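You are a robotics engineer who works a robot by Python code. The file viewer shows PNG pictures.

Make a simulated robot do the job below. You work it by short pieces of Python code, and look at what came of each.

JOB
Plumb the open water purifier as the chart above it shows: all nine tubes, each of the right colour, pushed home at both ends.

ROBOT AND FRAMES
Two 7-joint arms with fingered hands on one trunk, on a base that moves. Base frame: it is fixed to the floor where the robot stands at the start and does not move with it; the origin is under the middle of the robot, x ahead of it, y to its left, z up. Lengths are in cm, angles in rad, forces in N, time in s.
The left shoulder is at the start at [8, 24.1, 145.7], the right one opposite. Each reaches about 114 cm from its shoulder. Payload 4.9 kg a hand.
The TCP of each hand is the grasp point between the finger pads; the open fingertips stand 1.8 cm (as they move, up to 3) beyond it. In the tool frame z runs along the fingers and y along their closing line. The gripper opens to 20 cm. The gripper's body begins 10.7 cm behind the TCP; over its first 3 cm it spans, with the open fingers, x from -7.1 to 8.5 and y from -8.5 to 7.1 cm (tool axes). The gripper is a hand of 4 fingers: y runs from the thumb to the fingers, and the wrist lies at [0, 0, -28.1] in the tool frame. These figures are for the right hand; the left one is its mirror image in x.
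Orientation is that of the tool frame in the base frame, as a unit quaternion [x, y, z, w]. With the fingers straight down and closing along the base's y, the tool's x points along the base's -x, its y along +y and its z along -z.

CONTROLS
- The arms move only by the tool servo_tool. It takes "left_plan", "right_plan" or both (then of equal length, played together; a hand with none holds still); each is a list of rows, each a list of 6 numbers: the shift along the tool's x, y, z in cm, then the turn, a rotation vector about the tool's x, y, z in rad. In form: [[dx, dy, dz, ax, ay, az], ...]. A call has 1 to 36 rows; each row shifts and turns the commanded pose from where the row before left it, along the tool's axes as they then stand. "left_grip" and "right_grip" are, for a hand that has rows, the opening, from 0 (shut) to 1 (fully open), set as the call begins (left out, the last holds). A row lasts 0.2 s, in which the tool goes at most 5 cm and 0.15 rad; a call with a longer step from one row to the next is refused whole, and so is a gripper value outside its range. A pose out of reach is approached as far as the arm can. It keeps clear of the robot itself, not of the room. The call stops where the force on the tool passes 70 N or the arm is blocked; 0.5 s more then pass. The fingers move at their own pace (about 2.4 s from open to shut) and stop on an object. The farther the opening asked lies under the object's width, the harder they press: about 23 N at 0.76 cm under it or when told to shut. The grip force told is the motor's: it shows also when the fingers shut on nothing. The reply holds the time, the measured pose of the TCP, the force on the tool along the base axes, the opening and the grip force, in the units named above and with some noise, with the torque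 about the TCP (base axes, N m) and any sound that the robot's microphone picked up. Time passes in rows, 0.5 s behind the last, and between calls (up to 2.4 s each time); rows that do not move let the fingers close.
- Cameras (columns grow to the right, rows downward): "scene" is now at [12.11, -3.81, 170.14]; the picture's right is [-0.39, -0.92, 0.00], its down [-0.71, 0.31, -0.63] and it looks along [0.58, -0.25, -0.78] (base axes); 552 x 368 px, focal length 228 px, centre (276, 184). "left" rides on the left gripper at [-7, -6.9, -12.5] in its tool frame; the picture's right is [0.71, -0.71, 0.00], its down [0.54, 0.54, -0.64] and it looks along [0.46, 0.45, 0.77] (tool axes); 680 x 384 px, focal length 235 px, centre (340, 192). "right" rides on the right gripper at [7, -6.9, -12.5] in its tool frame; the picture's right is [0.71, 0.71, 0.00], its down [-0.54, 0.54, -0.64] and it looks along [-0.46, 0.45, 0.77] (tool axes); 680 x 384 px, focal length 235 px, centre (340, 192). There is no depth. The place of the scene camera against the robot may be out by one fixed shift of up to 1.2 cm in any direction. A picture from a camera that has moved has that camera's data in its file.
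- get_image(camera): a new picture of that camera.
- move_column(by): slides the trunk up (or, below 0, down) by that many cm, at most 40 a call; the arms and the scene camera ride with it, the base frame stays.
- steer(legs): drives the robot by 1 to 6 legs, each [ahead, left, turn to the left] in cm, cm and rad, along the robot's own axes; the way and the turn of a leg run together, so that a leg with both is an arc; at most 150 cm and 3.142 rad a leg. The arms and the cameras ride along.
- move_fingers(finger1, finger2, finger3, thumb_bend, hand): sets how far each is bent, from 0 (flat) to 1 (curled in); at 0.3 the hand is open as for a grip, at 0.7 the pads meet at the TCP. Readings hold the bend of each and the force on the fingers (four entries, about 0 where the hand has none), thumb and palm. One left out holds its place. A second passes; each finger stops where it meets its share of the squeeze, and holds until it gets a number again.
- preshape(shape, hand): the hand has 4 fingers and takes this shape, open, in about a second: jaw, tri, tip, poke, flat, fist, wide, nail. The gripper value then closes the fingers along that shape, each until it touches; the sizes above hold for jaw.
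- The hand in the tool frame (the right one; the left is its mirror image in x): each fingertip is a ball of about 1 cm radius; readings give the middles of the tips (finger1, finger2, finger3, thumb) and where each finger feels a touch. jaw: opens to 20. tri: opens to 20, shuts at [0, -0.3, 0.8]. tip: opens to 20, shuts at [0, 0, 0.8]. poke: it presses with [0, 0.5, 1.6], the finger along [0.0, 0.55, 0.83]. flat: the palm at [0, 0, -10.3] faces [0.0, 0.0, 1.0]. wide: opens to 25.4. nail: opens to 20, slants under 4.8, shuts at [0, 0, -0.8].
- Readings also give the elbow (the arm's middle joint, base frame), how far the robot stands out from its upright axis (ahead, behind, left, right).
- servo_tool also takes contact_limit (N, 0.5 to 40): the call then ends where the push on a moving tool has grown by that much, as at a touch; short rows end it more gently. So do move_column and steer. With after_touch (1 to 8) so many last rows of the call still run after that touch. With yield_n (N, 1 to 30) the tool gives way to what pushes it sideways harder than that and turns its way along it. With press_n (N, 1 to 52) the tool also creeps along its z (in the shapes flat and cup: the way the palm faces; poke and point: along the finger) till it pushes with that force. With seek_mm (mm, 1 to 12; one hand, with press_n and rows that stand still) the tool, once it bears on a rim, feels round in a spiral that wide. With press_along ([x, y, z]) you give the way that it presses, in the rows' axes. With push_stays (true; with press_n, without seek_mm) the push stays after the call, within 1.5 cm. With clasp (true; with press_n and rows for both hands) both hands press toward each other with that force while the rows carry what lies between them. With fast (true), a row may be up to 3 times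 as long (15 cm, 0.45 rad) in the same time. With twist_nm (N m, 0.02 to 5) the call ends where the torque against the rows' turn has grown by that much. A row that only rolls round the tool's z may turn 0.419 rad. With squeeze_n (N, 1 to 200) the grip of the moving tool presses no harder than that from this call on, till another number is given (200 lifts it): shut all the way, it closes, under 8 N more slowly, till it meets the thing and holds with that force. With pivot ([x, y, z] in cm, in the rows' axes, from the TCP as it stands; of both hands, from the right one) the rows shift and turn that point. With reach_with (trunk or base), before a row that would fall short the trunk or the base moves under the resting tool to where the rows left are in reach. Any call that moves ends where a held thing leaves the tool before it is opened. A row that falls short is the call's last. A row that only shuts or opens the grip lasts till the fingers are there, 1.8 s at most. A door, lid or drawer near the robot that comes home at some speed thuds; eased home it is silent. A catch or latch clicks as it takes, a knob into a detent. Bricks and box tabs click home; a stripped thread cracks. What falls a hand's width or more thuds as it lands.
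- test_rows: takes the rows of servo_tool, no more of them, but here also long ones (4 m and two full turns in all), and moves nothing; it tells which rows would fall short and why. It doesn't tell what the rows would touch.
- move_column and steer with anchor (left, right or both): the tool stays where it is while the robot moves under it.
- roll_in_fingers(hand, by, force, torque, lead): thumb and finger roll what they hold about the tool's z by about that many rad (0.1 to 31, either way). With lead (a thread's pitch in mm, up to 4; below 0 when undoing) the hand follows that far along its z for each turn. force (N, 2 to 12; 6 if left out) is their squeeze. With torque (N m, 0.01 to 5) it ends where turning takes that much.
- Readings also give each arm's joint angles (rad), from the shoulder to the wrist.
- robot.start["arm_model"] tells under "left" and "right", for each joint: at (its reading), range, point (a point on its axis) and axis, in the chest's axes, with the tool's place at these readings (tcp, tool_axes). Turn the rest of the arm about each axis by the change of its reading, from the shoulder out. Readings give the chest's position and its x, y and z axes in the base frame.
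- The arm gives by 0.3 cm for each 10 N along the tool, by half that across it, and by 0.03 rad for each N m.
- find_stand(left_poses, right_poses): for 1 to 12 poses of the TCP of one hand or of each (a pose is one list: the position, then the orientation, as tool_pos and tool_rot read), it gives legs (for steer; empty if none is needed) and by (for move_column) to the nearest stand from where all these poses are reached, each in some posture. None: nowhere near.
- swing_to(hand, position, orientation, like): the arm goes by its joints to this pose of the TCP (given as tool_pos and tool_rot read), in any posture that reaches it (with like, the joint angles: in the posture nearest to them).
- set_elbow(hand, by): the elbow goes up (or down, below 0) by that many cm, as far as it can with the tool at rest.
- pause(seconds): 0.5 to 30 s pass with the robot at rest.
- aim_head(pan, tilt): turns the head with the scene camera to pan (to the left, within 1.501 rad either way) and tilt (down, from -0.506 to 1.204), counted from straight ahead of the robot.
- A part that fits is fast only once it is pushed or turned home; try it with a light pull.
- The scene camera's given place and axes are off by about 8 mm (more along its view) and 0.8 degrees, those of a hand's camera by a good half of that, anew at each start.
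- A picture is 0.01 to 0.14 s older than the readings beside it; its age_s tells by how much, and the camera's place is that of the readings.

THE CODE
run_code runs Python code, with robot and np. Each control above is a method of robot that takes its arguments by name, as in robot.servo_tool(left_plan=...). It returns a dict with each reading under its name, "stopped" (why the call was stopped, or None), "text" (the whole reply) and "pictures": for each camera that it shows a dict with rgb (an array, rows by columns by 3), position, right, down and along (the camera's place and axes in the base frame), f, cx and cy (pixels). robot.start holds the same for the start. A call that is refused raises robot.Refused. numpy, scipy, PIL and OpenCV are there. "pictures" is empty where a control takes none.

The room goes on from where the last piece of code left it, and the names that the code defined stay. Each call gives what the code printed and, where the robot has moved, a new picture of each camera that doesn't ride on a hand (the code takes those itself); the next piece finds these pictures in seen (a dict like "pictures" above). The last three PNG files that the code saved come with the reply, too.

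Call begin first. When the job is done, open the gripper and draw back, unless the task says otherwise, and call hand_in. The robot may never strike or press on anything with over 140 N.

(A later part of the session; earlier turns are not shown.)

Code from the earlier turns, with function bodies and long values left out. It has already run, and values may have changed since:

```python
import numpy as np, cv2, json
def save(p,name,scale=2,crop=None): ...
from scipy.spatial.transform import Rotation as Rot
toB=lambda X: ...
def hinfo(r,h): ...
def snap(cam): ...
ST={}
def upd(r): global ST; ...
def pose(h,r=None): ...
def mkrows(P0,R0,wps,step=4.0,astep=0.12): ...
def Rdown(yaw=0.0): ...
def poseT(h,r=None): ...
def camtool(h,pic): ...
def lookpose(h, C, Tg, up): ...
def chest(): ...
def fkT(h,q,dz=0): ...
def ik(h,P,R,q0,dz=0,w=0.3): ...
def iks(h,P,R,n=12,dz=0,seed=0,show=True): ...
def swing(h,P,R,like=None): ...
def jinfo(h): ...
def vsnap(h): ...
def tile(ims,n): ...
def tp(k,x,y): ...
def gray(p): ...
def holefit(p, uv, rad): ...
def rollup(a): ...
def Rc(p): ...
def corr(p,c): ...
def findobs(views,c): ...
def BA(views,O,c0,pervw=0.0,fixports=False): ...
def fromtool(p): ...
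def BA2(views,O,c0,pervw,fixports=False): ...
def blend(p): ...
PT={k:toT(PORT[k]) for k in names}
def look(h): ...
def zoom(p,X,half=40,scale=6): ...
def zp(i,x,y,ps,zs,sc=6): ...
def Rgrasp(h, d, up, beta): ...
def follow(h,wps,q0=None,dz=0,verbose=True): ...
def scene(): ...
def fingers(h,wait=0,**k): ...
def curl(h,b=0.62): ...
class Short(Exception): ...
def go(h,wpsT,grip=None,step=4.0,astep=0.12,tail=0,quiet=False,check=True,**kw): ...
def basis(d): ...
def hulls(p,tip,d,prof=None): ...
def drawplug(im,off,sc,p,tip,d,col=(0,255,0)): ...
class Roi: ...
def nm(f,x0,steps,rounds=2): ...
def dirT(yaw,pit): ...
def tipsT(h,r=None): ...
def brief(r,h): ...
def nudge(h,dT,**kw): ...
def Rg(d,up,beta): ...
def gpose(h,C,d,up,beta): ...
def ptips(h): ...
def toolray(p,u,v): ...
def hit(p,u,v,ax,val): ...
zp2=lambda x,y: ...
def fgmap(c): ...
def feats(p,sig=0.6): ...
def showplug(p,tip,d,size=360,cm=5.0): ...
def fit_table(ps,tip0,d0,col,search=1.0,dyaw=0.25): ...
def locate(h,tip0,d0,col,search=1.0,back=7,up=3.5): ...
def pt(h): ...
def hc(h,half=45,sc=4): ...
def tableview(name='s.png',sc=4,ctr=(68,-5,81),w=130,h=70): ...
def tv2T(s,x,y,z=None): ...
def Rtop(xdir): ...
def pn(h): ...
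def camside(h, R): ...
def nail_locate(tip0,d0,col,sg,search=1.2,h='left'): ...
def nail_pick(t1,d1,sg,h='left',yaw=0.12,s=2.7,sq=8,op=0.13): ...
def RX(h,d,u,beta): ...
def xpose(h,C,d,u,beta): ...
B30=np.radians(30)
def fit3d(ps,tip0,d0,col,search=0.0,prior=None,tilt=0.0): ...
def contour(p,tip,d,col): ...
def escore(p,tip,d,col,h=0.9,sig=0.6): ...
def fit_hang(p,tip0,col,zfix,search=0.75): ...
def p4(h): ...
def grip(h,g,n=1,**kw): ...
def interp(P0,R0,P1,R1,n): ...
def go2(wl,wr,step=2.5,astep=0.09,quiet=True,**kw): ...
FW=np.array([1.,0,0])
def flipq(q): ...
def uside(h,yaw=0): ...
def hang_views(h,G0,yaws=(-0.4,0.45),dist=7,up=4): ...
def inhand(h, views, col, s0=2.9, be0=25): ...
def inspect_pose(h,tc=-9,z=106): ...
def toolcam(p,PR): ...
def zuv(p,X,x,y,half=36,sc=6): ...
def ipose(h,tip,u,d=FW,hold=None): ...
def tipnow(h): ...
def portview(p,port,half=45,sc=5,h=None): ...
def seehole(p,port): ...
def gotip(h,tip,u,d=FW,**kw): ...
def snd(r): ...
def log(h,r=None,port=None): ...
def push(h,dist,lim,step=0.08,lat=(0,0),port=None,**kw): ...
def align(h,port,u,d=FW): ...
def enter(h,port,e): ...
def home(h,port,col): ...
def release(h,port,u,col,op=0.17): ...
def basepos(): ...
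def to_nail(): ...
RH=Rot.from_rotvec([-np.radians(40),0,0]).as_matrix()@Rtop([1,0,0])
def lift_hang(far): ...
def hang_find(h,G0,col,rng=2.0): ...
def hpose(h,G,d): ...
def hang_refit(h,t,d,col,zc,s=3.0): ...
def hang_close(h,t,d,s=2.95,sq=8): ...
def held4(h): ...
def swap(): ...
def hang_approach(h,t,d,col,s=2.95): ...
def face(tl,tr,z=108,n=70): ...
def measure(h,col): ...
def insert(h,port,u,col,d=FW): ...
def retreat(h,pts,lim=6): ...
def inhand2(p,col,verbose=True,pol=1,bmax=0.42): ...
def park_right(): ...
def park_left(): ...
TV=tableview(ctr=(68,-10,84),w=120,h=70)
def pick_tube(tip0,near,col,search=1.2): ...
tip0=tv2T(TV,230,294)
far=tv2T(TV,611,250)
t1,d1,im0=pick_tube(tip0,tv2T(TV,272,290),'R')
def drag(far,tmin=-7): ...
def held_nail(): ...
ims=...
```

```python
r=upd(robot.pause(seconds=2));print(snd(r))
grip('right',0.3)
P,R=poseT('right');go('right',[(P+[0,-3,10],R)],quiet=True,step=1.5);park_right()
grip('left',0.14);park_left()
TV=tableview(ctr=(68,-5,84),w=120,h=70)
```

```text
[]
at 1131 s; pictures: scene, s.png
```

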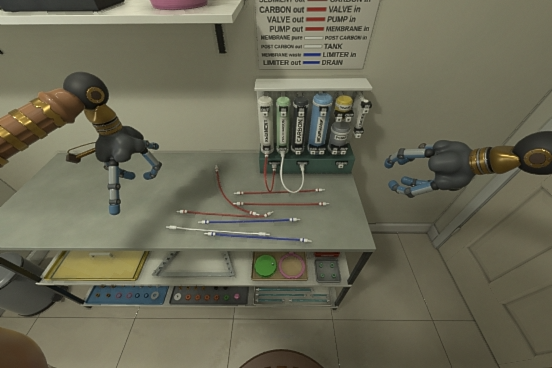

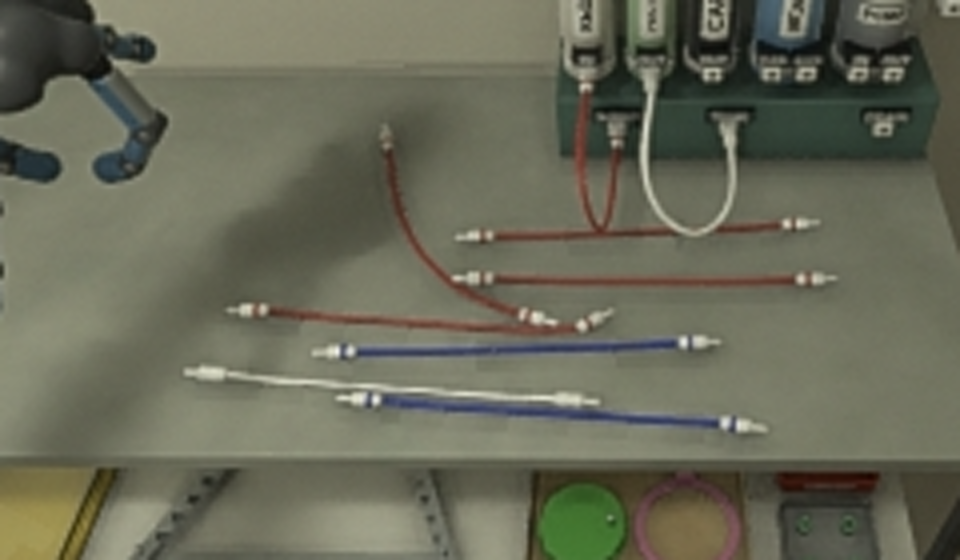

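```python
def nail_pick(t1,d1,sg,h='left',yaw=0.12,s=2.65,sq=8,op=0.14,press=7):
    R=Rot.from_euler('z',yaw).as_matrix()@Rtop(sg*d1);C=t1-s*d1
    go(h,([C[0],C[1],83],R),quiet=True,grip=op)
    go(h,([C[0],C[1],81.2],R),quiet=True,step=0.6)
    r=go(h,([C[0],C[1],79.7],R),step=0.13,contact_limit=2.0,quiet=True,check=False)
    upd(robot.servo_tool(**{h+'_plan':[[0]*6]*8},press_n=press));pn(h)
    ims=[hc(h)]
    r=upd(robot.servo_tool(**{h+'_plan':[[0]*6]*8,h+'_grip':0},squeeze_n=sq));pn(h)
    upd(robot.pause(seconds=0.5));ims.append(hc(h))
    nudge(h,[0,0,3],step=0.6);upd(robot.pause(seconds=2));pn(h);ims.append(hc(h))
    return ims
tip0=tv2T(TV,225,310);far=tv2T(TV,612,311);print(tip0,far)
t1,d1,im0=pick_tube(tip0,tv2T(TV,270,311),'R')
ims=[im0]+nail_pick(t1,d1,1,yaw=0.26,op=0.15)
save(np.hstack(ims),'l.png',1)
```

```text
[67.378 22.362 80.62 ] [ 67.168 -18.074  80.62 ]
plug [67.3  22.03 80.62] [0. 1. 0.] score 0.83
left t 1145.2 posT [67.46 19.38 80.12] F [ 0.3  0.2 -0.4] ff [0.1, 0.0, 0.1, 0.1, 0.0, 0.0] STOP
   > stopped in row 10 (left hand): the force on the tool changed by as much as was asked; the commanded pose now lies on the row's line, as far along as the tool got
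w 2.96 gf 0.0 f2 [-0.02  2.42 -0.71] th [-0.03 -2.43 -0.78] N [0.0, 3.1, 0.0, 0.0, 4.4, 0.1] F [-1.1 -0.5  6.8] z 80.14
w 1.38 gf 8.4 f2 [ 0.13  1.51 -1.06] th [-0.06 -1.39 -0.9 ] N [3.5, 4.1, 4.4, 0.0, 4.3, 0.1] F [-1.4  1.2  8.5] z 80.14
w 1.12 gf 7.9 f2 [ 0.06  1.47 -0.9 ] th [ 0.04 -1.41 -0.89] N [0.0, 5.2, 0.0, 0.0, 5.3, 0.0] F [-0.8  0.6 -0.2] z 82.8
at 1153 s; pictures: scene, l.png
```

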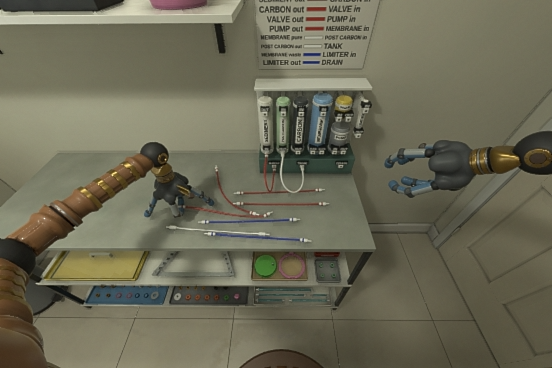

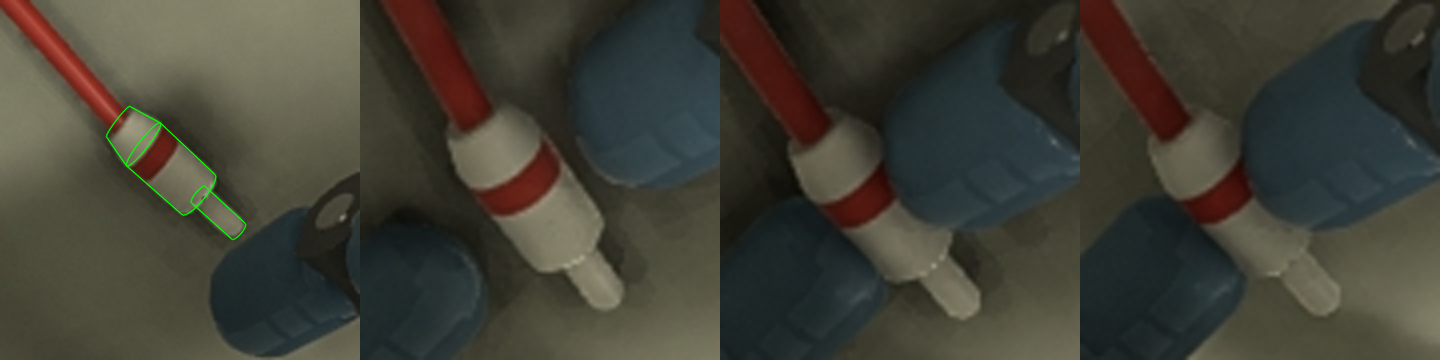

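```python
grip('left',0,squeeze_n=5);pn('left')
lift_hang(drag(far,-12))
if held_nail() and ST['left_grip_width']>0.8:
    t4,d4,ims,ps=hang_find('right',np.array([64,-10.3,92.6]),'R');pn('left')
    t5,d5,off,im=hang_approach('right',t4,d4,'R');pn('left');save(np.hstack(ims+[im]),'r.png',1)
```

```text
w 1.1 gf 5.7 f2 [-0.07  1.53 -0.91] th [-0.04 -1.51 -0.79] N [0.0, 4.1, 0.0, 0.1, 4.4, 0.0] F [ 0.1 -0.2 -0.5] z 82.8
w 1.09 gf 5.1 f2 [-0.07  1.53 -0.91] th [-0.06 -1.45 -0.77] N [0.1, 3.7, 0.1, 0.0, 3.8, 0.0] F [ 0.2  0.1 -0.5] z 84.32
w 0.84 gf 5.3 f2 [-0.07  1.41 -0.78] th [-0.01 -1.28 -0.83] N [0.0, 3.9, 0.0, 0.0, 4.1, 0.1] F [ 0.5 -0.7 -0.6] z 124.21
hanging [ 65.44 -12.66  88.37] [-0.058 -0.02  -0.998] 0.17
w 0.72 gf 5.5 f2 [-0.07  1.32 -0.77] th [-0.01 -1.28 -0.83] N [0.0, 4.5, 0.1, 0.1, 4.5, 0.1] F [-0.4 -0.7 -1. ] z 124.14
refit [ 64.66 -11.41  88.37] [-0.082 -0.019 -0.996] 0.14 grip centre off [-0.92  1.22  0.01]
refit [ 63.89 -11.81  88.36] [-0.068  0.008 -0.998] 0.13 grip centre off [-0.75 -0.5  -0.09]
refit [ 63.44 -10.67  88.37] [-0.025 -0.01  -1.   ] 0.12 grip centre off [-0.65  1.23 -0.03]
w 0.71 gf 5.5 f2 [-0.12  1.33 -0.79] th [-0.01 -1.28 -0.83] N [0.0, 4.1, 0.0, 0.0, 4.4, 0.0] F [-1.9  0.2  0.4] z 124.08
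at 1210 s; pictures: scene, r.png
```

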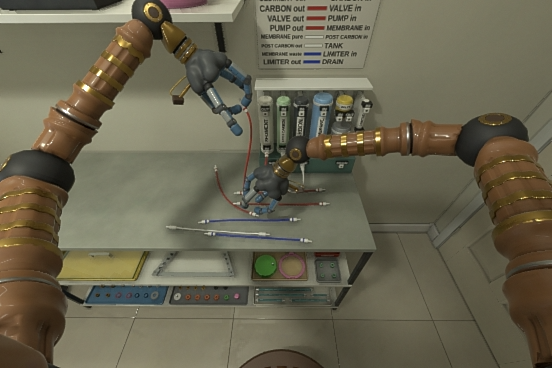

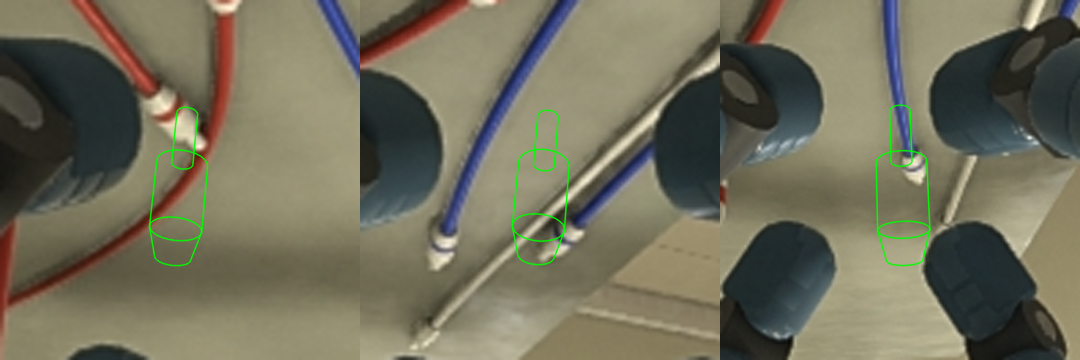

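```python
s=scene();c=snap('left')
save(np.hstack([zoom(s,toB([68,-12,106]),70,3.5)[0],cv2.resize(c['rgb'][20:365,120:560],(625,490))]),'s.png',1)
save(np.hstack([p['rgb'] for p in ps]),'r.png',1)
```

```text
at 1212 s; pictures: s.png, r.png
```

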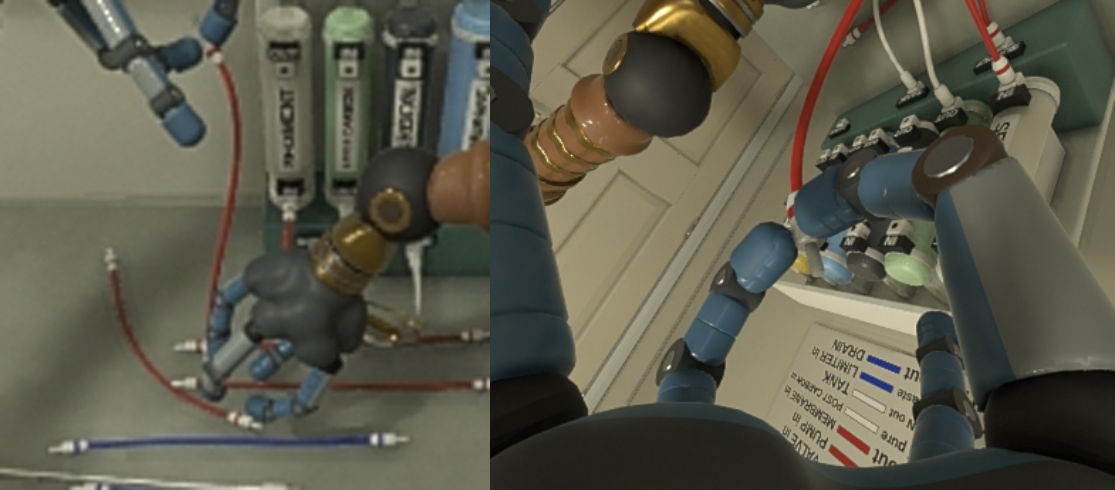

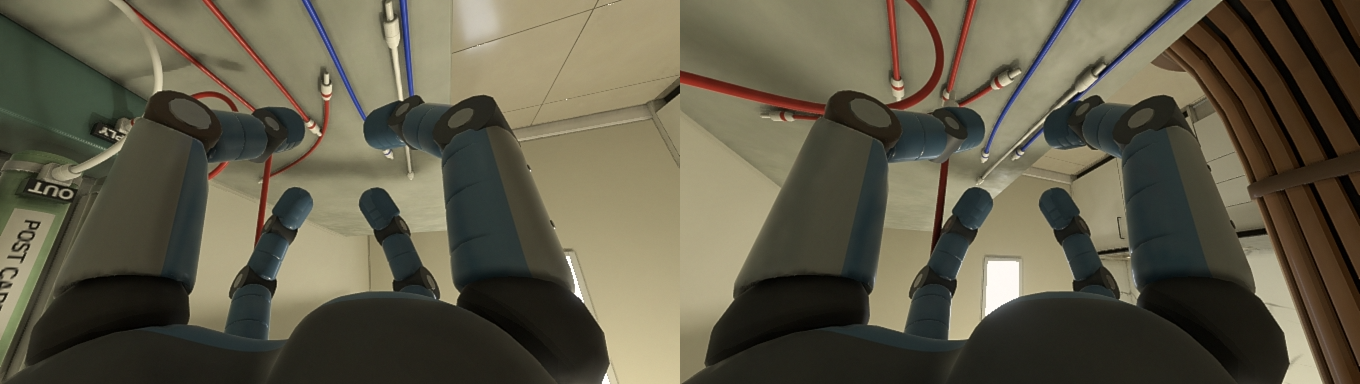

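```python
P,R=poseT('right')
Rl=Rtop([0,1,0]);Rm=Rot.from_matrix([RH,Rl]).mean().as_matrix()
go2([([73,-4,118],RH),([73,10,106],RH),([73,24,94],Rm),([73,36,85],Rl)],[(P+[0,-10,5],R),(P+[0,-18,14],R),None,None],step=2.5,astep=0.12);pn('left')
grip('left',0.16)
nudge('left',[0,0,8],step=2);park_left();park_right()
TV=tableview(ctr=(70,5,84),w=120,h=70)
```

```text
w 0.69 gf 4.4 f2 [-0.03  1.35 -0.76] th [-0.01 -1.28 -0.83] N [0.0, 3.7, 0.1, 0.1, 3.8, 0.0] F [-0.3  0.7  0.3] z 85.32
at 1231 s; pictures: scene, s.png
```

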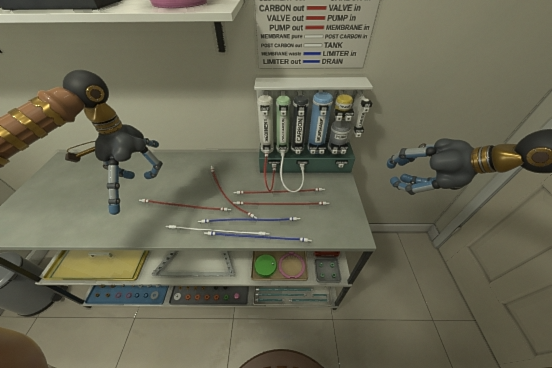

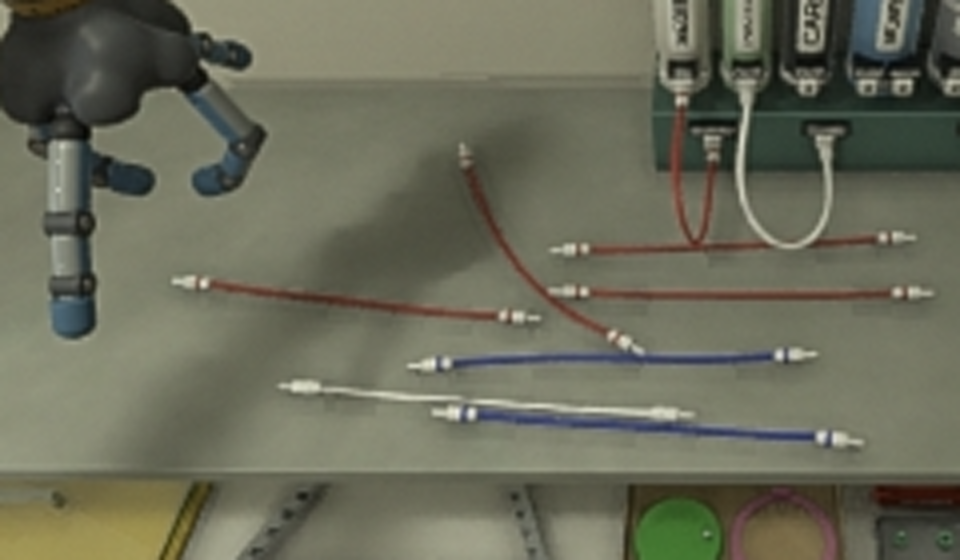

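```python
def Rhang(head,pitch):
    z=dirT(head,-pitch);x=dirT(head+np.pi/2,0);return np.stack([x,np.cross(z,x),z],1)
for hd,HPc in[(0,[72,6,124]),(-0.3,[71,2,124]),(-0.5,[71,0,124])]:
    print(hd);Rh=Rhang(hd,0.1)
    follow('left',[([68,30,84],Rtop([0,1,0])),([70,24,98],Rhang(hd*0.3,0.9)),([72,16,110],Rhang(hd*0.6,0.35)),(HPc,Rh),([70,12,112],Rhang(hd,0.3)),([68,2,97],Rhang(hd,0.6))])
```

```text
0
[68. 30. 84.] [ 1.11  1.38 -1.76  1.42  1.4  -1.36  0.34] 0.0 [ 29.  40. 121.]
[70. 24. 98.] [ 1.42  1.28 -1.62  2.02  0.89 -1.11  0.68] 0.0 [ 16.  44. 118.]
[ 72.  16. 110.] [ 1.46  1.   -1.56  2.28  0.3  -1.01  0.82] 0.0 [ 14.  39. 106.]
[ 72.   6. 124.] [ 1.18  0.97 -1.37  2.41  0.06 -1.21  0.91] 0.01 [ 23.  35. 106.]
[ 70.  12. 112.] [ 1.43  0.9  -1.54  2.37  0.2  -1.1   0.8 ] 0.01 [ 15.  37. 103.]
[68.  2. 97.] [ 1.27  0.8  -1.7   2.3   0.14 -1.34  0.86] 0.0 [19. 31. 99.]
-0.3
[68. 30. 84.] [ 1.11  1.38 -1.76  1.42  1.4  -1.36  0.34] 0.0 [ 29.  40. 121.]
[70. 24. 98.] [ 1.43  1.29 -1.61  2.    0.96 -1.06  0.55] 0.0 [ 16.  44. 118.]
[ 72.  16. 110.] [ 1.52  1.   -1.53  2.22  0.57 -0.82  0.55] 0.0 [ 12.  40. 107.]
[ 71.   2. 124.] [ 1.26  0.91 -1.32  2.38  0.41 -0.93  0.64] 0.01 [ 20.  35. 104.]
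[ 70.  12. 112.] [ 1.54  0.9  -1.48  2.27  0.71 -0.82  0.34] 0.01 [ 11.  37. 103.]
[68.  2. 97.] [ 1.4   0.79 -1.66  2.26  0.48 -1.09  0.45] 0.0 [15. 33. 99.]
-0.5
[68. 30. 84.] [ 1.11  1.38 -1.76  1.42  1.4  -1.36  0.34] 0.0 [ 29.  40. 121.]
[70. 24. 98.] [ 1.44  1.29 -1.61  1.98  1.02 -1.03  0.45] 0.0 [ 15.  44. 118.]
[ 72.  16. 110.] [ 1.54  1.04 -1.52  2.17  0.8  -0.71  0.35] 0.0 [ 11.  41. 108.]
[ 71.   0. 124.] [ 1.29  0.96 -1.32  2.31  0.73 -0.74  0.41] 0.0 [ 20.  37. 106.]
[ 70.  12. 112.] [ 1.55  0.94 -1.44  2.17  1.14 -0.73 -0.05] 0.01 [ 11.  39. 105.]
[68.  2. 97.] [ 1.43  0.8  -1.6   2.19  0.77 -1.01  0.14] 0.0 [14. 33. 99.]
at 1231 s; pictures: none, as the robot has not moved
```

```python
RH=Rhang(-0.4,0.03);HP=np.array([69,-2,124.]);GH=np.array([65.5,-10.3,92.6])
def lift_hang(far):
    P,R=poseT('left');far=np.array(far,float);v=far-P;v[2]=0
    go('left',[(P+v*0.1+[0,0,10],Rhang(-0.1,1.0)),(P+v*0.35+[0,0,24],Rhang(-0.3,0.3)),(P+v*0.6+[0,0,39],RH)],step=1.8,astep=0.08,quiet=True)
    go('left',(HP,RH),step=1.0,quiet=True);upd(robot.pause(seconds=1));pn('left')
def swap():
    Bm=xpose('right',[68,-15,104],[1,0,-1],[0,-1,0],B30);Bh=xpose('right',[74,-13,124],FW,[0,-1,1],B30)
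    go2([([70,6,113],RH),([69,8,105],RH),([68,-2,100],Rhang(-0.4,0.15))],[None,Bm,Bh])
    go('left',([67,-6,98],Rhang(-0.4,0.15)),step=1.0,quiet=True);pn('left')
    grip('left',0.2)
    go('left',[([67,4,99],Rhang(-0.4,0.15)),([66,20,104],Rhang(-0.5,0.8))],step=2.5,quiet=True)
    upd(robot.preshape(shape='jaw',hand='left'));grip('left',0.3);p4('right')
grip('right',0.3)
tip0=tv2T(TV,171,281);far=tv2T(TV,541,318);print(tip0,far)
t1,d1,im0=pick_tube(tip0,tv2T(TV,212,284),'R')
ims=[im0]+nail_pick(t1,d1,1,yaw=0.15,op=0.14)[2:]
if held_nail() and ST['left_grip_width']>0.95:
    lift_hang(far);ims.append(hc('left'));jinfo('left')
    t4,d4,ims2,ps=hang_find('right',GH,'R');pn('left');ims+=ims2
save(tile(ims,5),'l.png',0.9)
```

```text
[73.173 40.305 80.62 ] [68.076 -0.628 80.62 ]
plug [72.98 40.03 80.62] [0.112 0.994 0.   ] score 0.74
left t 1246.8 posT [72.67 37.48 80.12] F [-0.8 -0.2  0. ] ff [0.1, 0.1, 0.0, 0.0, 0.2, 0.0] STOP
   > stopped in row 10 (left hand): the force on the tool changed by as much as was asked; the commanded pose now lies on the row's line, as far along as the tool got
w 2.7 gf 0.1 f2 [-0.04  2.3  -0.79] th [ 0.02 -2.29 -0.8 ] N [0.0, 2.9, 0.0, 0.0, 4.9, 0.0] F [-0.2  1.9  8. ] z 80.12
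w 1.27 gf 8.2 f2 [-0.02  1.54 -1.06] th [ 0.06 -1.37 -0.93] N [3.2, 4.8, 3.6, 0.0, 4.7, 0.1] F [-0.3  0.3  6.5] z 80.09
w 1.07 gf 7.8 f2 [-0.07  1.49 -0.88] th [ 0.   -1.28 -0.89] N [0.1, 5.2, 0.0, 0.0, 5.6, 0.1] F [-0.9 -0.9  0.1] z 82.71
w 0.91 gf 7.6 f2 [ 0.05  1.39 -0.78] th [ 0.01 -1.26 -0.79] N [0.0, 5.4, 0.0, 0.0, 5.7, 0.0] F [ 0.6  0.1 -0.3] z 124.1
left [1.213, 0.67, -1.22, 2.426, 0.518, -0.922, 0.34] elbow [19.7 27.7 96.2] chest [ -1.5 -22.1 130.5]
hanging [ 66.02 -10.8   89.92] [ 0.026  0.017 -1.   ] 0.56
w 0.74 gf 8.0 f2 [ 0.05  1.39 -0.78] th [ 0.   -1.24 -0.81] N [0.0, 5.8, 0.0, 0.0, 6.3, 0.0] F [0.3 0.4 0.1] z 124.05
at 1280 s; pictures: scene, l.png
```

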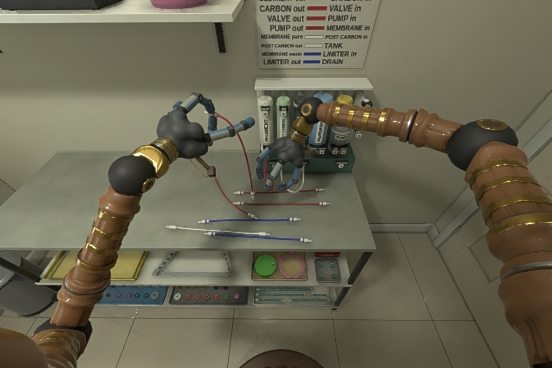

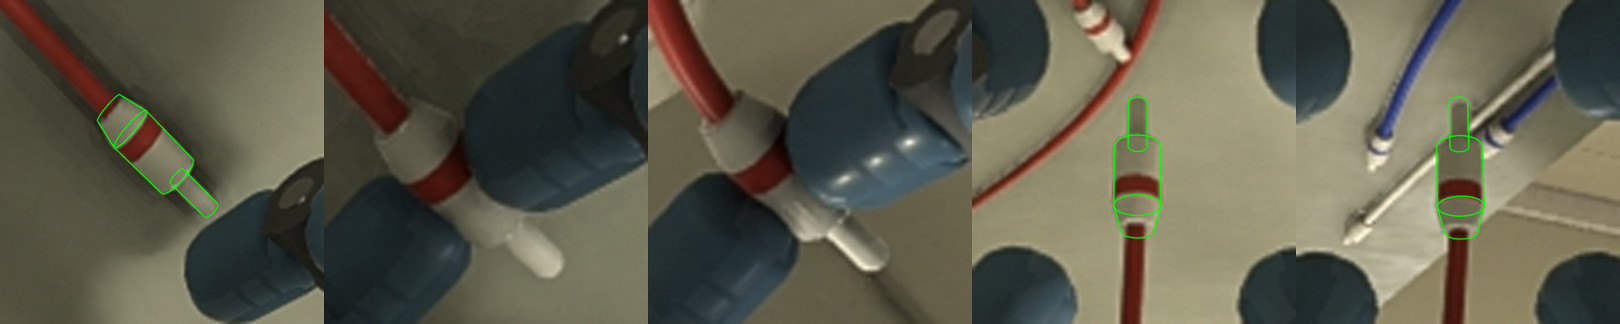

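```python
def hang_refit(h,t,d,col,zc,s=3.0,wait=0):
    if wait: upd(robot.pause(seconds=wait))
    p=look(h)
    pr=lambda t_,dd:2*((t_-2.2*dd)[2]-zc)**2+3*(1-dd@d)
    t2,d2,sc,ims=fit3d([p],t,d,col,search=0.75,prior=pr);off=t2-s*d2-tipsT(h).mean(0)
    print('refit',t2.round(2),d2.round(3),round(sc,2),'grip centre off',off.round(2));return t2,d2,off,ims[0],sc
def hang_grab(h,t,d,col,s=2.95,sq=8):
    u=uside(h);G=t-s*d;zc=(t-2.2*d)[2]
    go(h,[hpose(h,G+u*6+[0,0,3.5],d),hpose(h,G+[0,0,2.5]+0.3*u,d),hpose(h,G,d)],quiet=True,step=1.2,astep=0.09,grip=0.24)
    for i in range(3):
        t,d,off,im,sc=hang_refit(h,t,d,col,zc,s)
        if sc<0.33 or np.linalg.norm(off)>1.6: print('POOR FIT');return False,[im]
        if np.linalg.norm(off)<0.4: break
        go(h,hpose(h,t-s*d,d),quiet=True,step=0.5)
    go(h,hpose(h,t-s*d,d),step=0.4,quiet=True,grip=0.125,squeeze_n=sq)
    grip(h,0,n=3,squeeze_n=sq);upd(robot.pause(seconds=0.5));p4(h)
    return held4(h),[im,hc(h)]
ok,ims=hang_grab('right',t4,d4,'R');pn('left')
if ok: swap()
save(np.hstack(ims),'r.png',1)
```

```text
refit [ 65.92 -10.5   89.9 ] [ 0.005  0.017 -1.   ] 0.81 grip centre off [-0.06  0.5   0.09]
refit [ 65.9  -10.9   89.88] [-0.006  0.006 -1.   ] 0.78 grip centre off [-0.07 -0.36 -0.11]
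w 1.27 gf 8.0 [[1.4, 0.07, 0.85], [0.01, 1.45, 0.67], [-1.65, -0.01, 0.8], [-0.04, -1.41, 0.76]] N [6.2, 6.1, 7.1, 0.0, 5.3, 0.1] F [0.  0.6 0.6]
w 0.77 gf 8.0 f2 [ 0.    1.35 -0.88] th [ 0.02 -1.17 -0.92] N [0.0, 6.1, 0.1, 0.1, 6.6, 0.0] F [ 0.3 -0.7 -0.4] z 124.05
left t 1296.3 posT [67.57 -3.14 99.49] F [ 1.  -0.2  0.8] ff [0.0, 7.1, 0.0, 0.0, 7.5, 0.0] STOP
   > heard: thud
   > stopped in row 3 (right hand): the held thing left the tool; the commanded pose is now the measured one
left [1.749, 0.548, -1.96, 2.241, 0.368, -0.545, 0.175] elbow [ 5.8 24.3 91.5] chest [ -1.5 -21.9 130.6]
Traceback (most recent call last):
  File "code109", line 20, in <module>
    if ok: swap()
           ~~~~^^
  File "code108", line 10, in swap
    go('left',([67,-6,98],Rhang(-0.4,0.15)),step=1.0,quiet=True);pn('left')
    ~~^^^^^^^^^^^^^^^^^^^^^^^^^^^^^^^^^^^^^^^^^^^^^^^^^^^^^^^^^^
  File "code31", line 19, in go
    if check and (short or (r['stopped'] and not kw)): jinfo(h);raise Short(r['stopped'] or 'short')
                                                                ^^^^^^^^^^^^^^^^^^^^^^^^^^^^^^^^^^^^
Short: stopped in row 3 (right hand): the held thing left the tool; the commanded pose is now the measured one
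at 1296 s; pictures: scene
```

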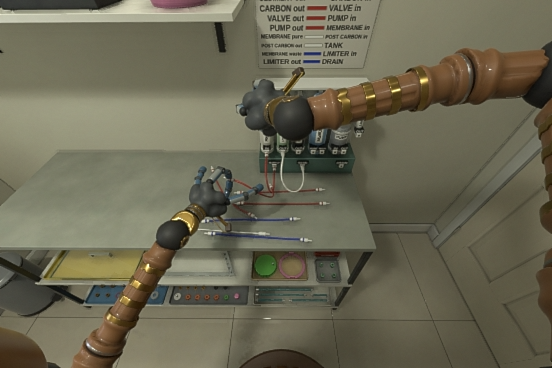

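```python
r=upd(robot.pause(seconds=0.5));pn('left');p4('right');print(poseT('right')[0])
s=scene();c=snap('left')
save(np.hstack([zoom(s,toB([66,-8,92]),70,4)[0],cv2.resize(c['rgb'][0:384,100:580],(700,560))]),'s.png',1)
save(np.hstack(ims+[hc('right')]),'r.png',1) if 'ims' in dir() else None
```

```text
w 0.77 gf 7.5 f2 [ 0.    1.35 -0.88] th [ 0.02 -1.17 -0.92] N [0.0, 7.1, 0.1, 0.1, 7.4, 0.0] F [ 1.   0.5 -0.4] z 99.5
w 0.0 gf 8.3 [[1.03, 0.07, 1.05], [0.03, 1.1, 0.97], [-1.24, 0.02, 1.04], [0.01, -0.99, 1.03]] N [0.0, 0.0, 0.0, 0.0, 0.0, 0.0] F [ 0.1 -0.2 -0.9]
[ 73.298 -13.353 124.49 ]
at 1297 s; pictures: scene, s.png, r.png
```

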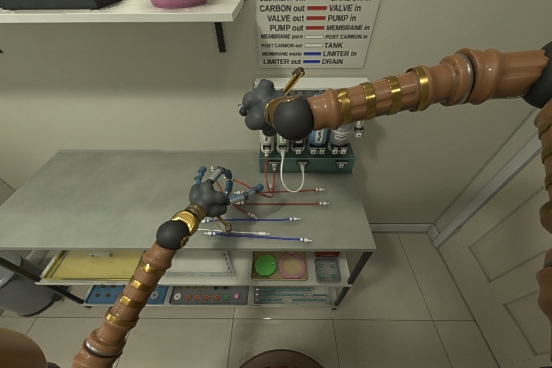

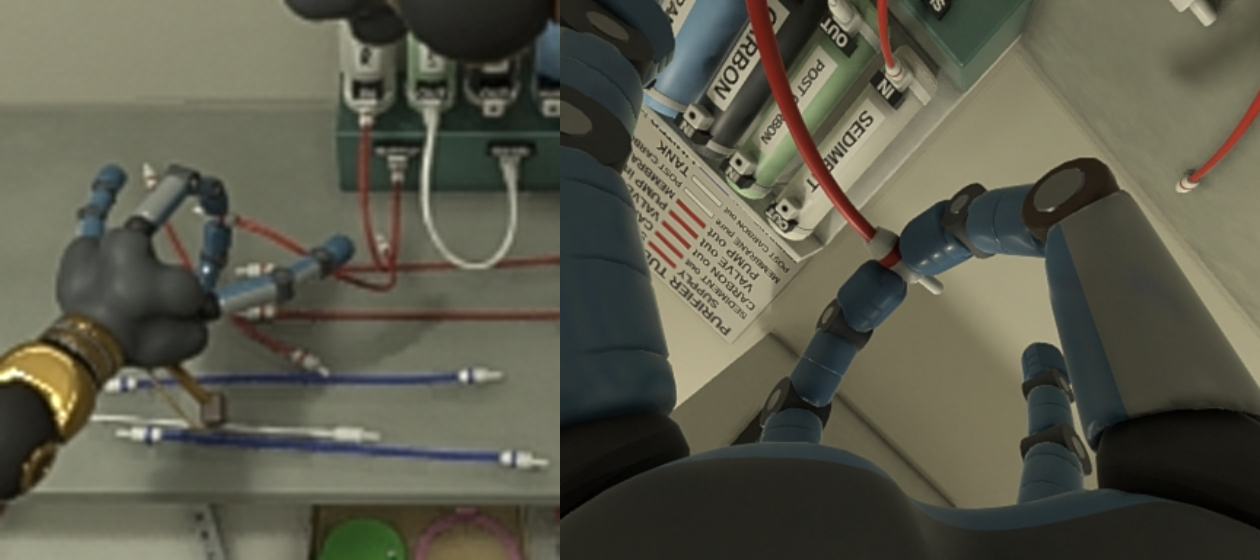

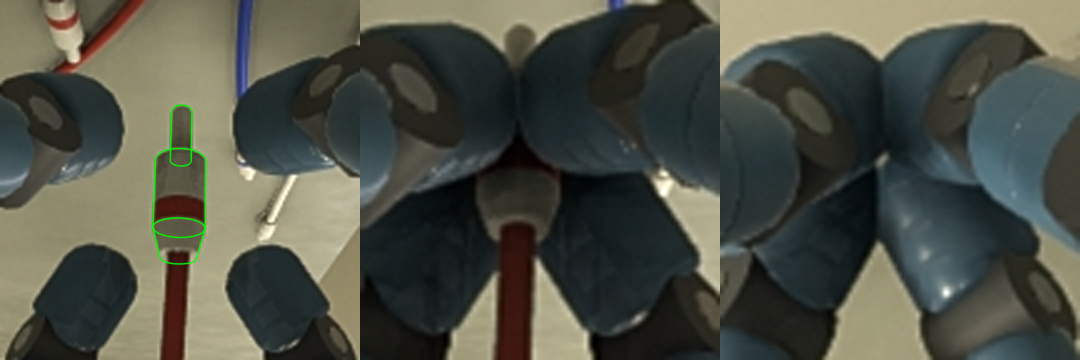

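```python
grip('right',0.3)
go('left',[([68,8,98],Rhang(-0.3,0.6)),([70,22,92],Rhang(-0.1,1.2)),([72,38,83.5],Rtop([0,1,0]))],step=2,astep=0.1,quiet=True);pn('left')
grip('left',0.16)
nudge('left',[0,0,8],step=2);park_left();park_right()
TV=tableview(ctr=(70,5,84),w=120,h=70)
```

```text
w 0.76 gf 8.1 f2 [ 0.08  1.38 -0.72] th [ 0.02 -1.17 -0.92] N [0.0, 6.9, 0.0, 0.1, 7.1, 0.1] F [-0.2 -0.4 -0.7] z 83.47
at 1314 s; pictures: scene, s.png
```

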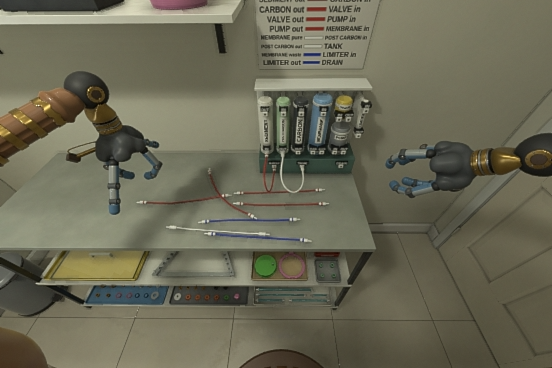

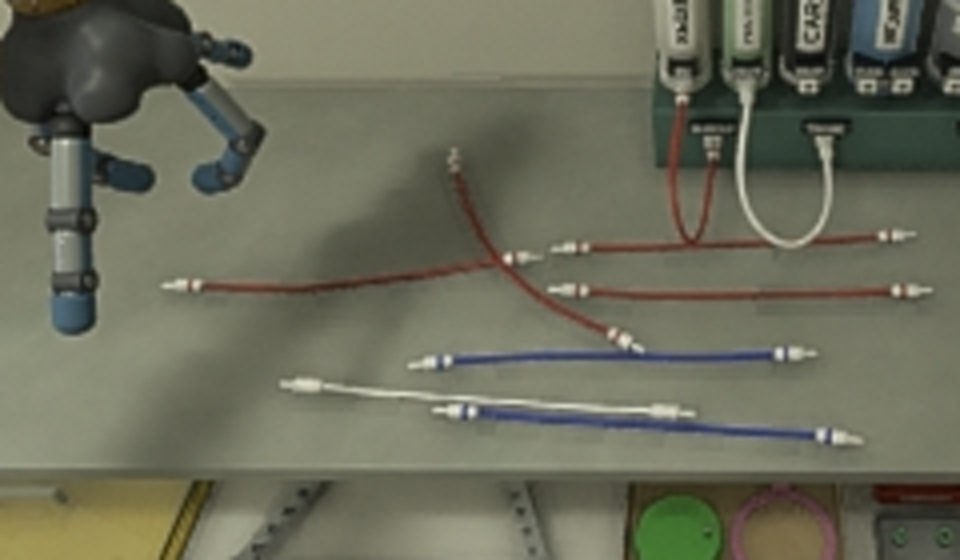

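```python
tip0=tv2T(TV,160,286);far=tv2T(TV,542,257);print(tip0,far)
t1,d1,im0=pick_tube(tip0,tv2T(TV,203,286),'R')
ims=[im0]+nail_pick(t1,d1,1,yaw=-0.15,op=0.12,s=6.2,sq=6,press=4)
P,R=poseT('left')
go('left',[(P+[0,0,8],Rhang(-0.1,1.0)),(P+[0,2,14],Rhang(-0.3,0.3))],step=1.5,astep=0.08,quiet=True);upd(robot.pause(seconds=8));pn('left');ims.append(hc('left'))
save(tile(ims,5),'l.png',0.9)
```

```text
[72.205 41.28  80.62 ] [76.227  0.472 80.62 ]
plug [72.11 40.86 80.62] [0.003 1.    0.   ] score 0.75
left t 1328.6 posT [72.2  34.72 80.17] F [-0.   0.1  0.6] ff [0.1, 0.1, 0.1, 0.0, 1.2, 0.0] STOP
   > stopped in row 12 (left hand): the force on the tool changed by as much as was asked; the commanded pose now lies on the row's line, as far along as the tool got
w 2.27 gf 0.0 f2 [ 0.04  2.08 -0.71] th [ 0.04 -2.07 -0.78] N [0.1, 2.6, 0.2, 0.0, 3.5, 0.0] F [-0.3 -0.6  5.6] z 80.19
w 0.0 gf 5.8 f2 [ 0.01  1.1  -0.73] th [ 0.05 -0.89 -0.7 ] N [3.5, 0.1, 3.9, 0.0, 0.1, 0.0] F [ 0.7 -0.3  8.2] z 80.31
w 0.0 gf 6.1 f2 [ 0.01  1.1  -0.73] th [ 0.05 -0.89 -0.7 ] N [0.1, 0.0, 0.0, 0.0, 0.0, 0.0] F [-0.2  0.4 -0.1] z 83.03
w 0.0 gf 6.0 f2 [ 0.01  1.1  -0.73] th [ 0.05 -0.89 -0.7 ] N [0.0, 0.1, 0.0, 0.0, 0.0, 0.1] F [ 0.  -0.1 -0.3] z 96.87
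at 1349 s; pictures: scene, l.png
```

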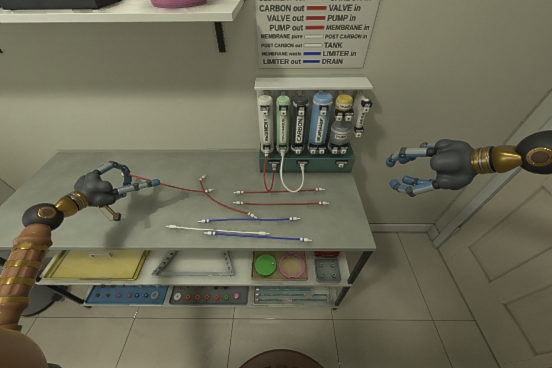

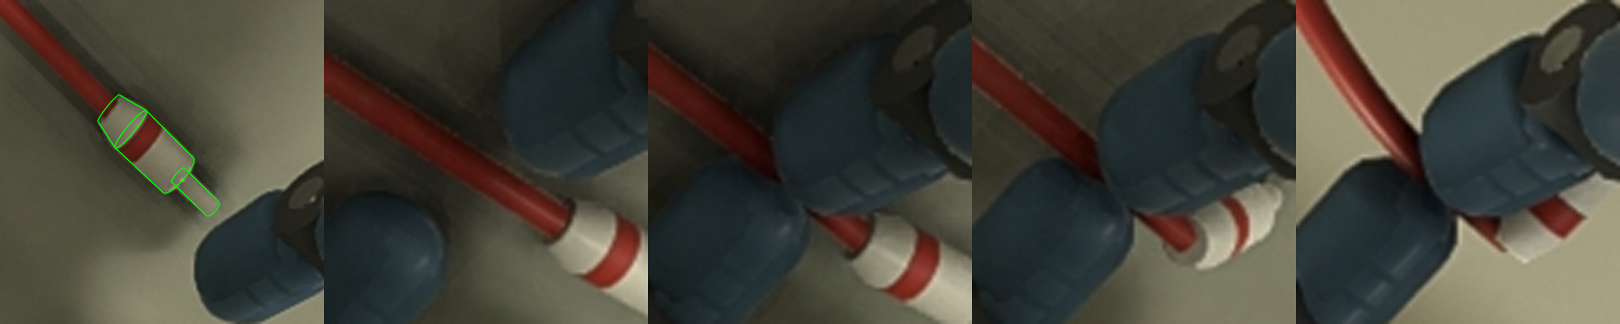

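```python
P,R=poseT('left')
go('left',(P+[0,10,-6],R),step=1.0,quiet=True)
TV=tableview(ctr=(75,15,84),w=80,h=50,sc=5)
```

```text
at 1352 s; pictures: scene, s.png
```

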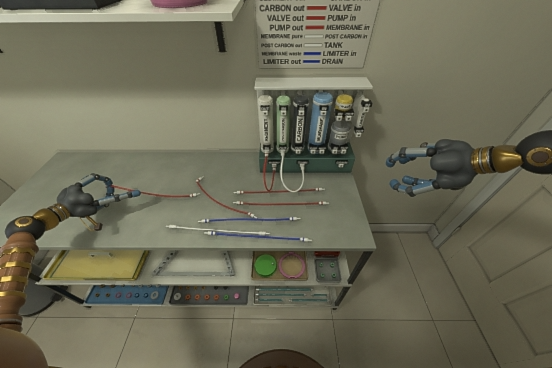

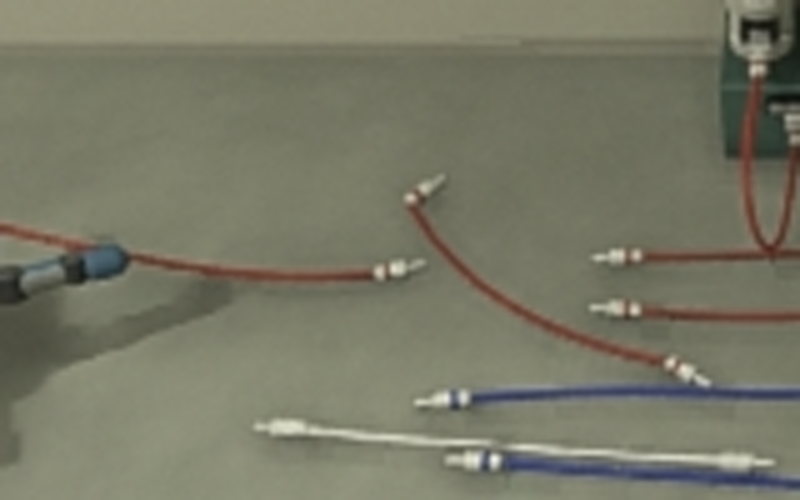

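```python
HP=np.array([69,-3,122.]);GH=np.array([66.6,-10,93.8])
def lift_hang(far):
    P,R=poseT('left');far=np.array(far,float);v=far-P;v[2]=0;B_=np.array([P[0],P[1],83.])
    wp=[(B_+v*0.1+[0,0,10],Rhang(-0.1,1.0)),(B_+v*0.35+[0,0,24],Rhang(-0.3,0.3)),(B_+v*0.6+[0,0,38],RH)]
    go('left',wp[1:] if P[2]>88 else wp,step=1.8,astep=0.08,quiet=True)
    go('left',(HP,RH),step=1.0,quiet=True);upd(robot.pause(seconds=2));pn('left')
lift_hang([76,11,80])
t4,d4,ims,ps=hang_find('right',GH,'R');pn('left')
save(np.hstack(ims+[hc('left'),zoom(scene(),toB([66,-6,108]),75,2.4)[0]]),'r.png',1)
```

```text
w 0.0 gf 6.1 f2 [ 0.01  1.1  -0.73] th [ 0.05 -0.89 -0.7 ] N [0.0, 0.1, 0.0, 0.1, 0.0, 0.1] F [ 0.2 -0.5  0.2] z 121.98
hanging [ 66.16 -10.18  90.34] [-0.004  0.035 -0.999] 0.57
w 0.0 gf 6.0 f2 [ 0.01  1.1  -0.73] th [ 0.05 -0.89 -0.7 ] N [0.0, 0.1, 0.0, 0.0, 0.0, 0.0] F [ 0.7 -0.2  0.5] z 121.89
at 1379 s; pictures: scene, r.png
```

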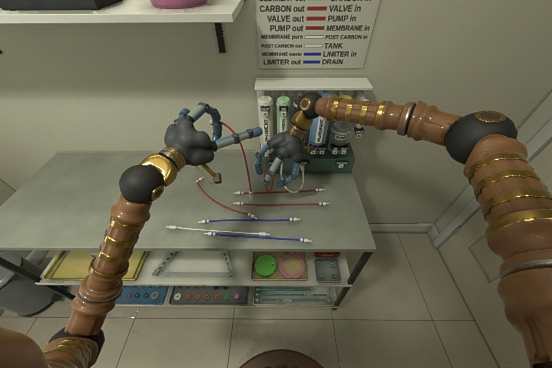

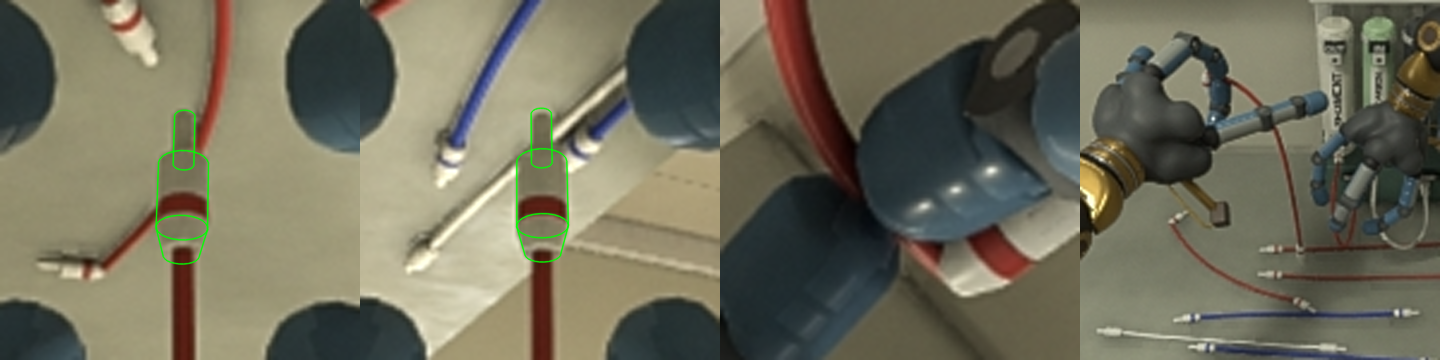

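```python
def swap():
    Bm=xpose('right',[67,-13,98],[0.6,0,-1],[0,-1,0],B30);Bh=xpose('right',[74,-13,124],FW,[0,-1,1],B30)
    go2([([69,7,112],Rhang(-0.3,0.3)),([67,9,98],Rhang(-0.2,0.8)),([66,7,88],Rhang(-0.2,1.0))],[None,Bm,None],step=1.8,astep=0.08);p4('right')
    grip('left',0.2)
    go('left',[([67,13,91],Rhang(-0.2,1.0)),([66,24,104],Rhang(-0.5,1.0))],step=2.0,quiet=True)
    go('right',[xpose('right',[68,-9,108],[1,0,-0.6],[0,-1,0.4],B30),xpose('right',[72,-8,122],FW,[0,-1,1],B30),Bh],step=1.4,astep=0.07,quiet=True)
    upd(robot.preshape(shape='jaw',hand='left'));grip('left',0.3,squeeze_n=8);p4('right')
ok,ims=hang_grab('right',t4,d4,'R')
if ok:
    swap();ims.append(hc('right'))
    t4,d4,ims2,ps=hang_find('left',np.array([63.3,-14.2,95]),'R');ims+=ims2
save(tile(ims,5),'r.png',0.9)
```

```text
refit [66.07 -9.9  90.3 ] [-0.004  0.029 -1.   ] 0.79 grip centre off [ 0.04  0.48 -0.03]
refit [ 66.11 -10.06  90.3 ] [ 0.003  0.037 -0.999] 0.8 grip centre off [-0.02 -0.2   0.08]
w 1.17 gf 7.5 [[1.64, 0.02, 0.78], [0.08, 1.45, 0.64], [-1.34, -0.04, 0.82], [-0.01, -1.5, 0.77]] N [7.6, 6.3, 7.7, 0.0, 6.6, 0.1] F [-0.8  0.1 -0.4]
w 1.13 gf 8.0 [[1.64, 0.02, 0.78], [0.08, 1.45, 0.64], [-1.34, -0.04, 0.82], [-0.01, -1.5, 0.77]] N [7.6, 6.7, 7.7, 0.1, 6.9, 0.1] F [-0.1  0.4 -0.4]
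w 1.13 gf 8.1 [[1.64, 0.02, 0.78], [0.08, 1.45, 0.64], [-1.34, -0.04, 0.82], [-0.01, -1.5, 0.77]] N [7.5, 6.8, 7.7, 0.0, 7.1, 0.0] F [ 0.5 -0.4 -0.9]
hanging [ 64.54 -12.84  91.08] [-0.005 -0.024 -1.   ] 0.43
at 1421 s; pictures: scene, r.png
```

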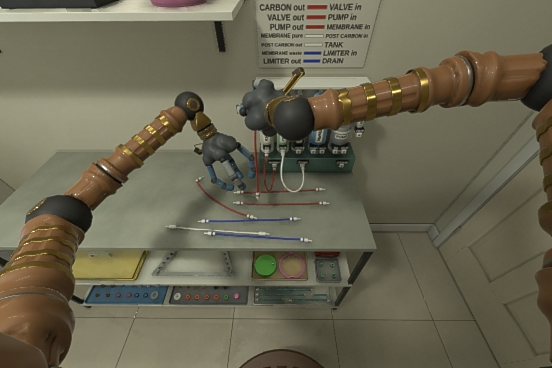

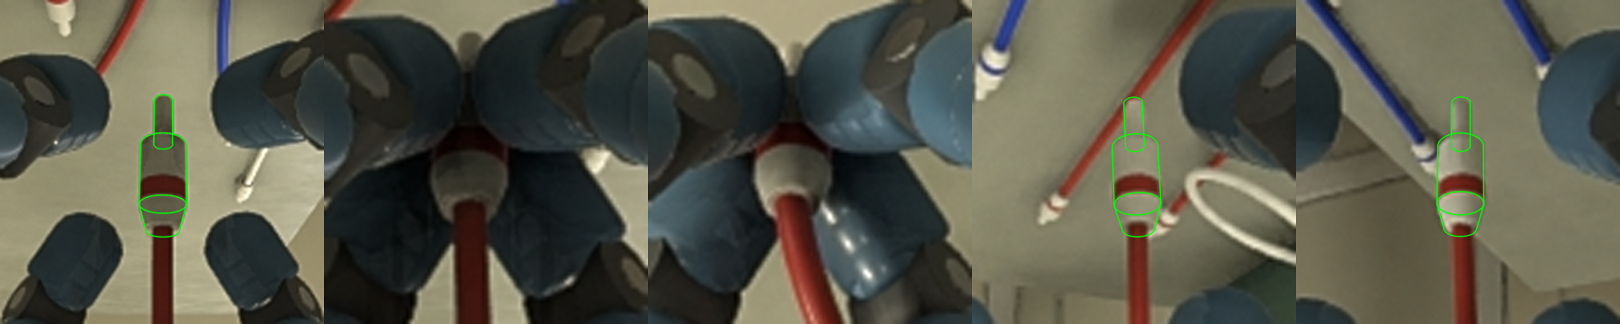

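```python
ok,ims=hang_grab('left',t4,d4,'R')
if ok:
    face(-26,-44,z=108,n=72)
    ims=[measure('left','R'),measure('right','R')]
    U=[0,0,1]
    go2([ipose('left',[80,-29,99],U),ipose('left',PT['CARB_OUT']-[4.5,0,0],U)],[ipose('right',[79,-45,107],[0,-1,2]),ipose('right',[81,-45,104],[0,-1,2])],step=1.5)
    ims+=[measure('left','R'),portview(look('left'),'CARB_OUT',45,4,'left')]
save(np.hstack(ims),'l.png',1)
```

```text
refit [ 64.6  -13.29  91.06] [ 0.023 -0.009 -1.   ] 0.49 grip centre off [-0.03 -0.4  -0.12]
refit [ 64.63 -13.12  91.08] [ 0.016 -0.017 -1.   ] 0.48 grip centre off [-0.05  0.06  0.01]
w 1.25 gf 8.0 [[-1.68, 0.05, 0.78], [0.05, 1.55, 0.72], [1.4, -0.02, 0.72], [-0.02, -1.39, 0.82]] N [5.2, 6.5, 6.1, 0.0, 6.8, 0.0] F [-0.1  0.5 -0.2]
w 1.24 gf 7.9 [[-1.56, -0.02, 0.68], [0.01, 1.67, 0.75], [1.4, -0.02, 0.72], [-0.01, -1.3, 0.63]] N [5.8, 7.7, 4.9, 0.0, 7.2, 0.1] F [-0.   0.8  0.5]
w 1.14 gf 7.7 [[1.52, 0.0, 0.82], [0.08, 1.45, 0.64], [-1.34, -0.04, 0.82], [-0.01, -1.5, 0.77]] N [7.6, 6.7, 7.7, 0.0, 6.6, 0.0] F [ 0.4 -0.2 -0.7]
left [0.515, 1.065, -1.695, 2.152, -0.304, -1.564, -2.065] elbow [ 41.6  17.7 108.5] chest [ -1.3 -22.2 130.6]
right [0.908, 1.826, -2.227, 2.353, -0.272, -1.293, -1.269] elbow [ 35.8 -78.5 139.7] chest [ -1.3 -22.2 130.6]
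left hold s 2.96 beta [17.3 -1.8] off -0.08 tip [-0.79 -0.49  3.55] score 5.79
right hold s 2.67 beta [ 1.9 -0.7] off -0.05 tip [ 0.06 -0.15  3.43] score 4.6
left hold s 2.9 beta [16.3 -1.4] off -0.14 tip [-0.72 -0.42  3.52] score 5.33
at 1451 s; pictures: scene, l.png
```

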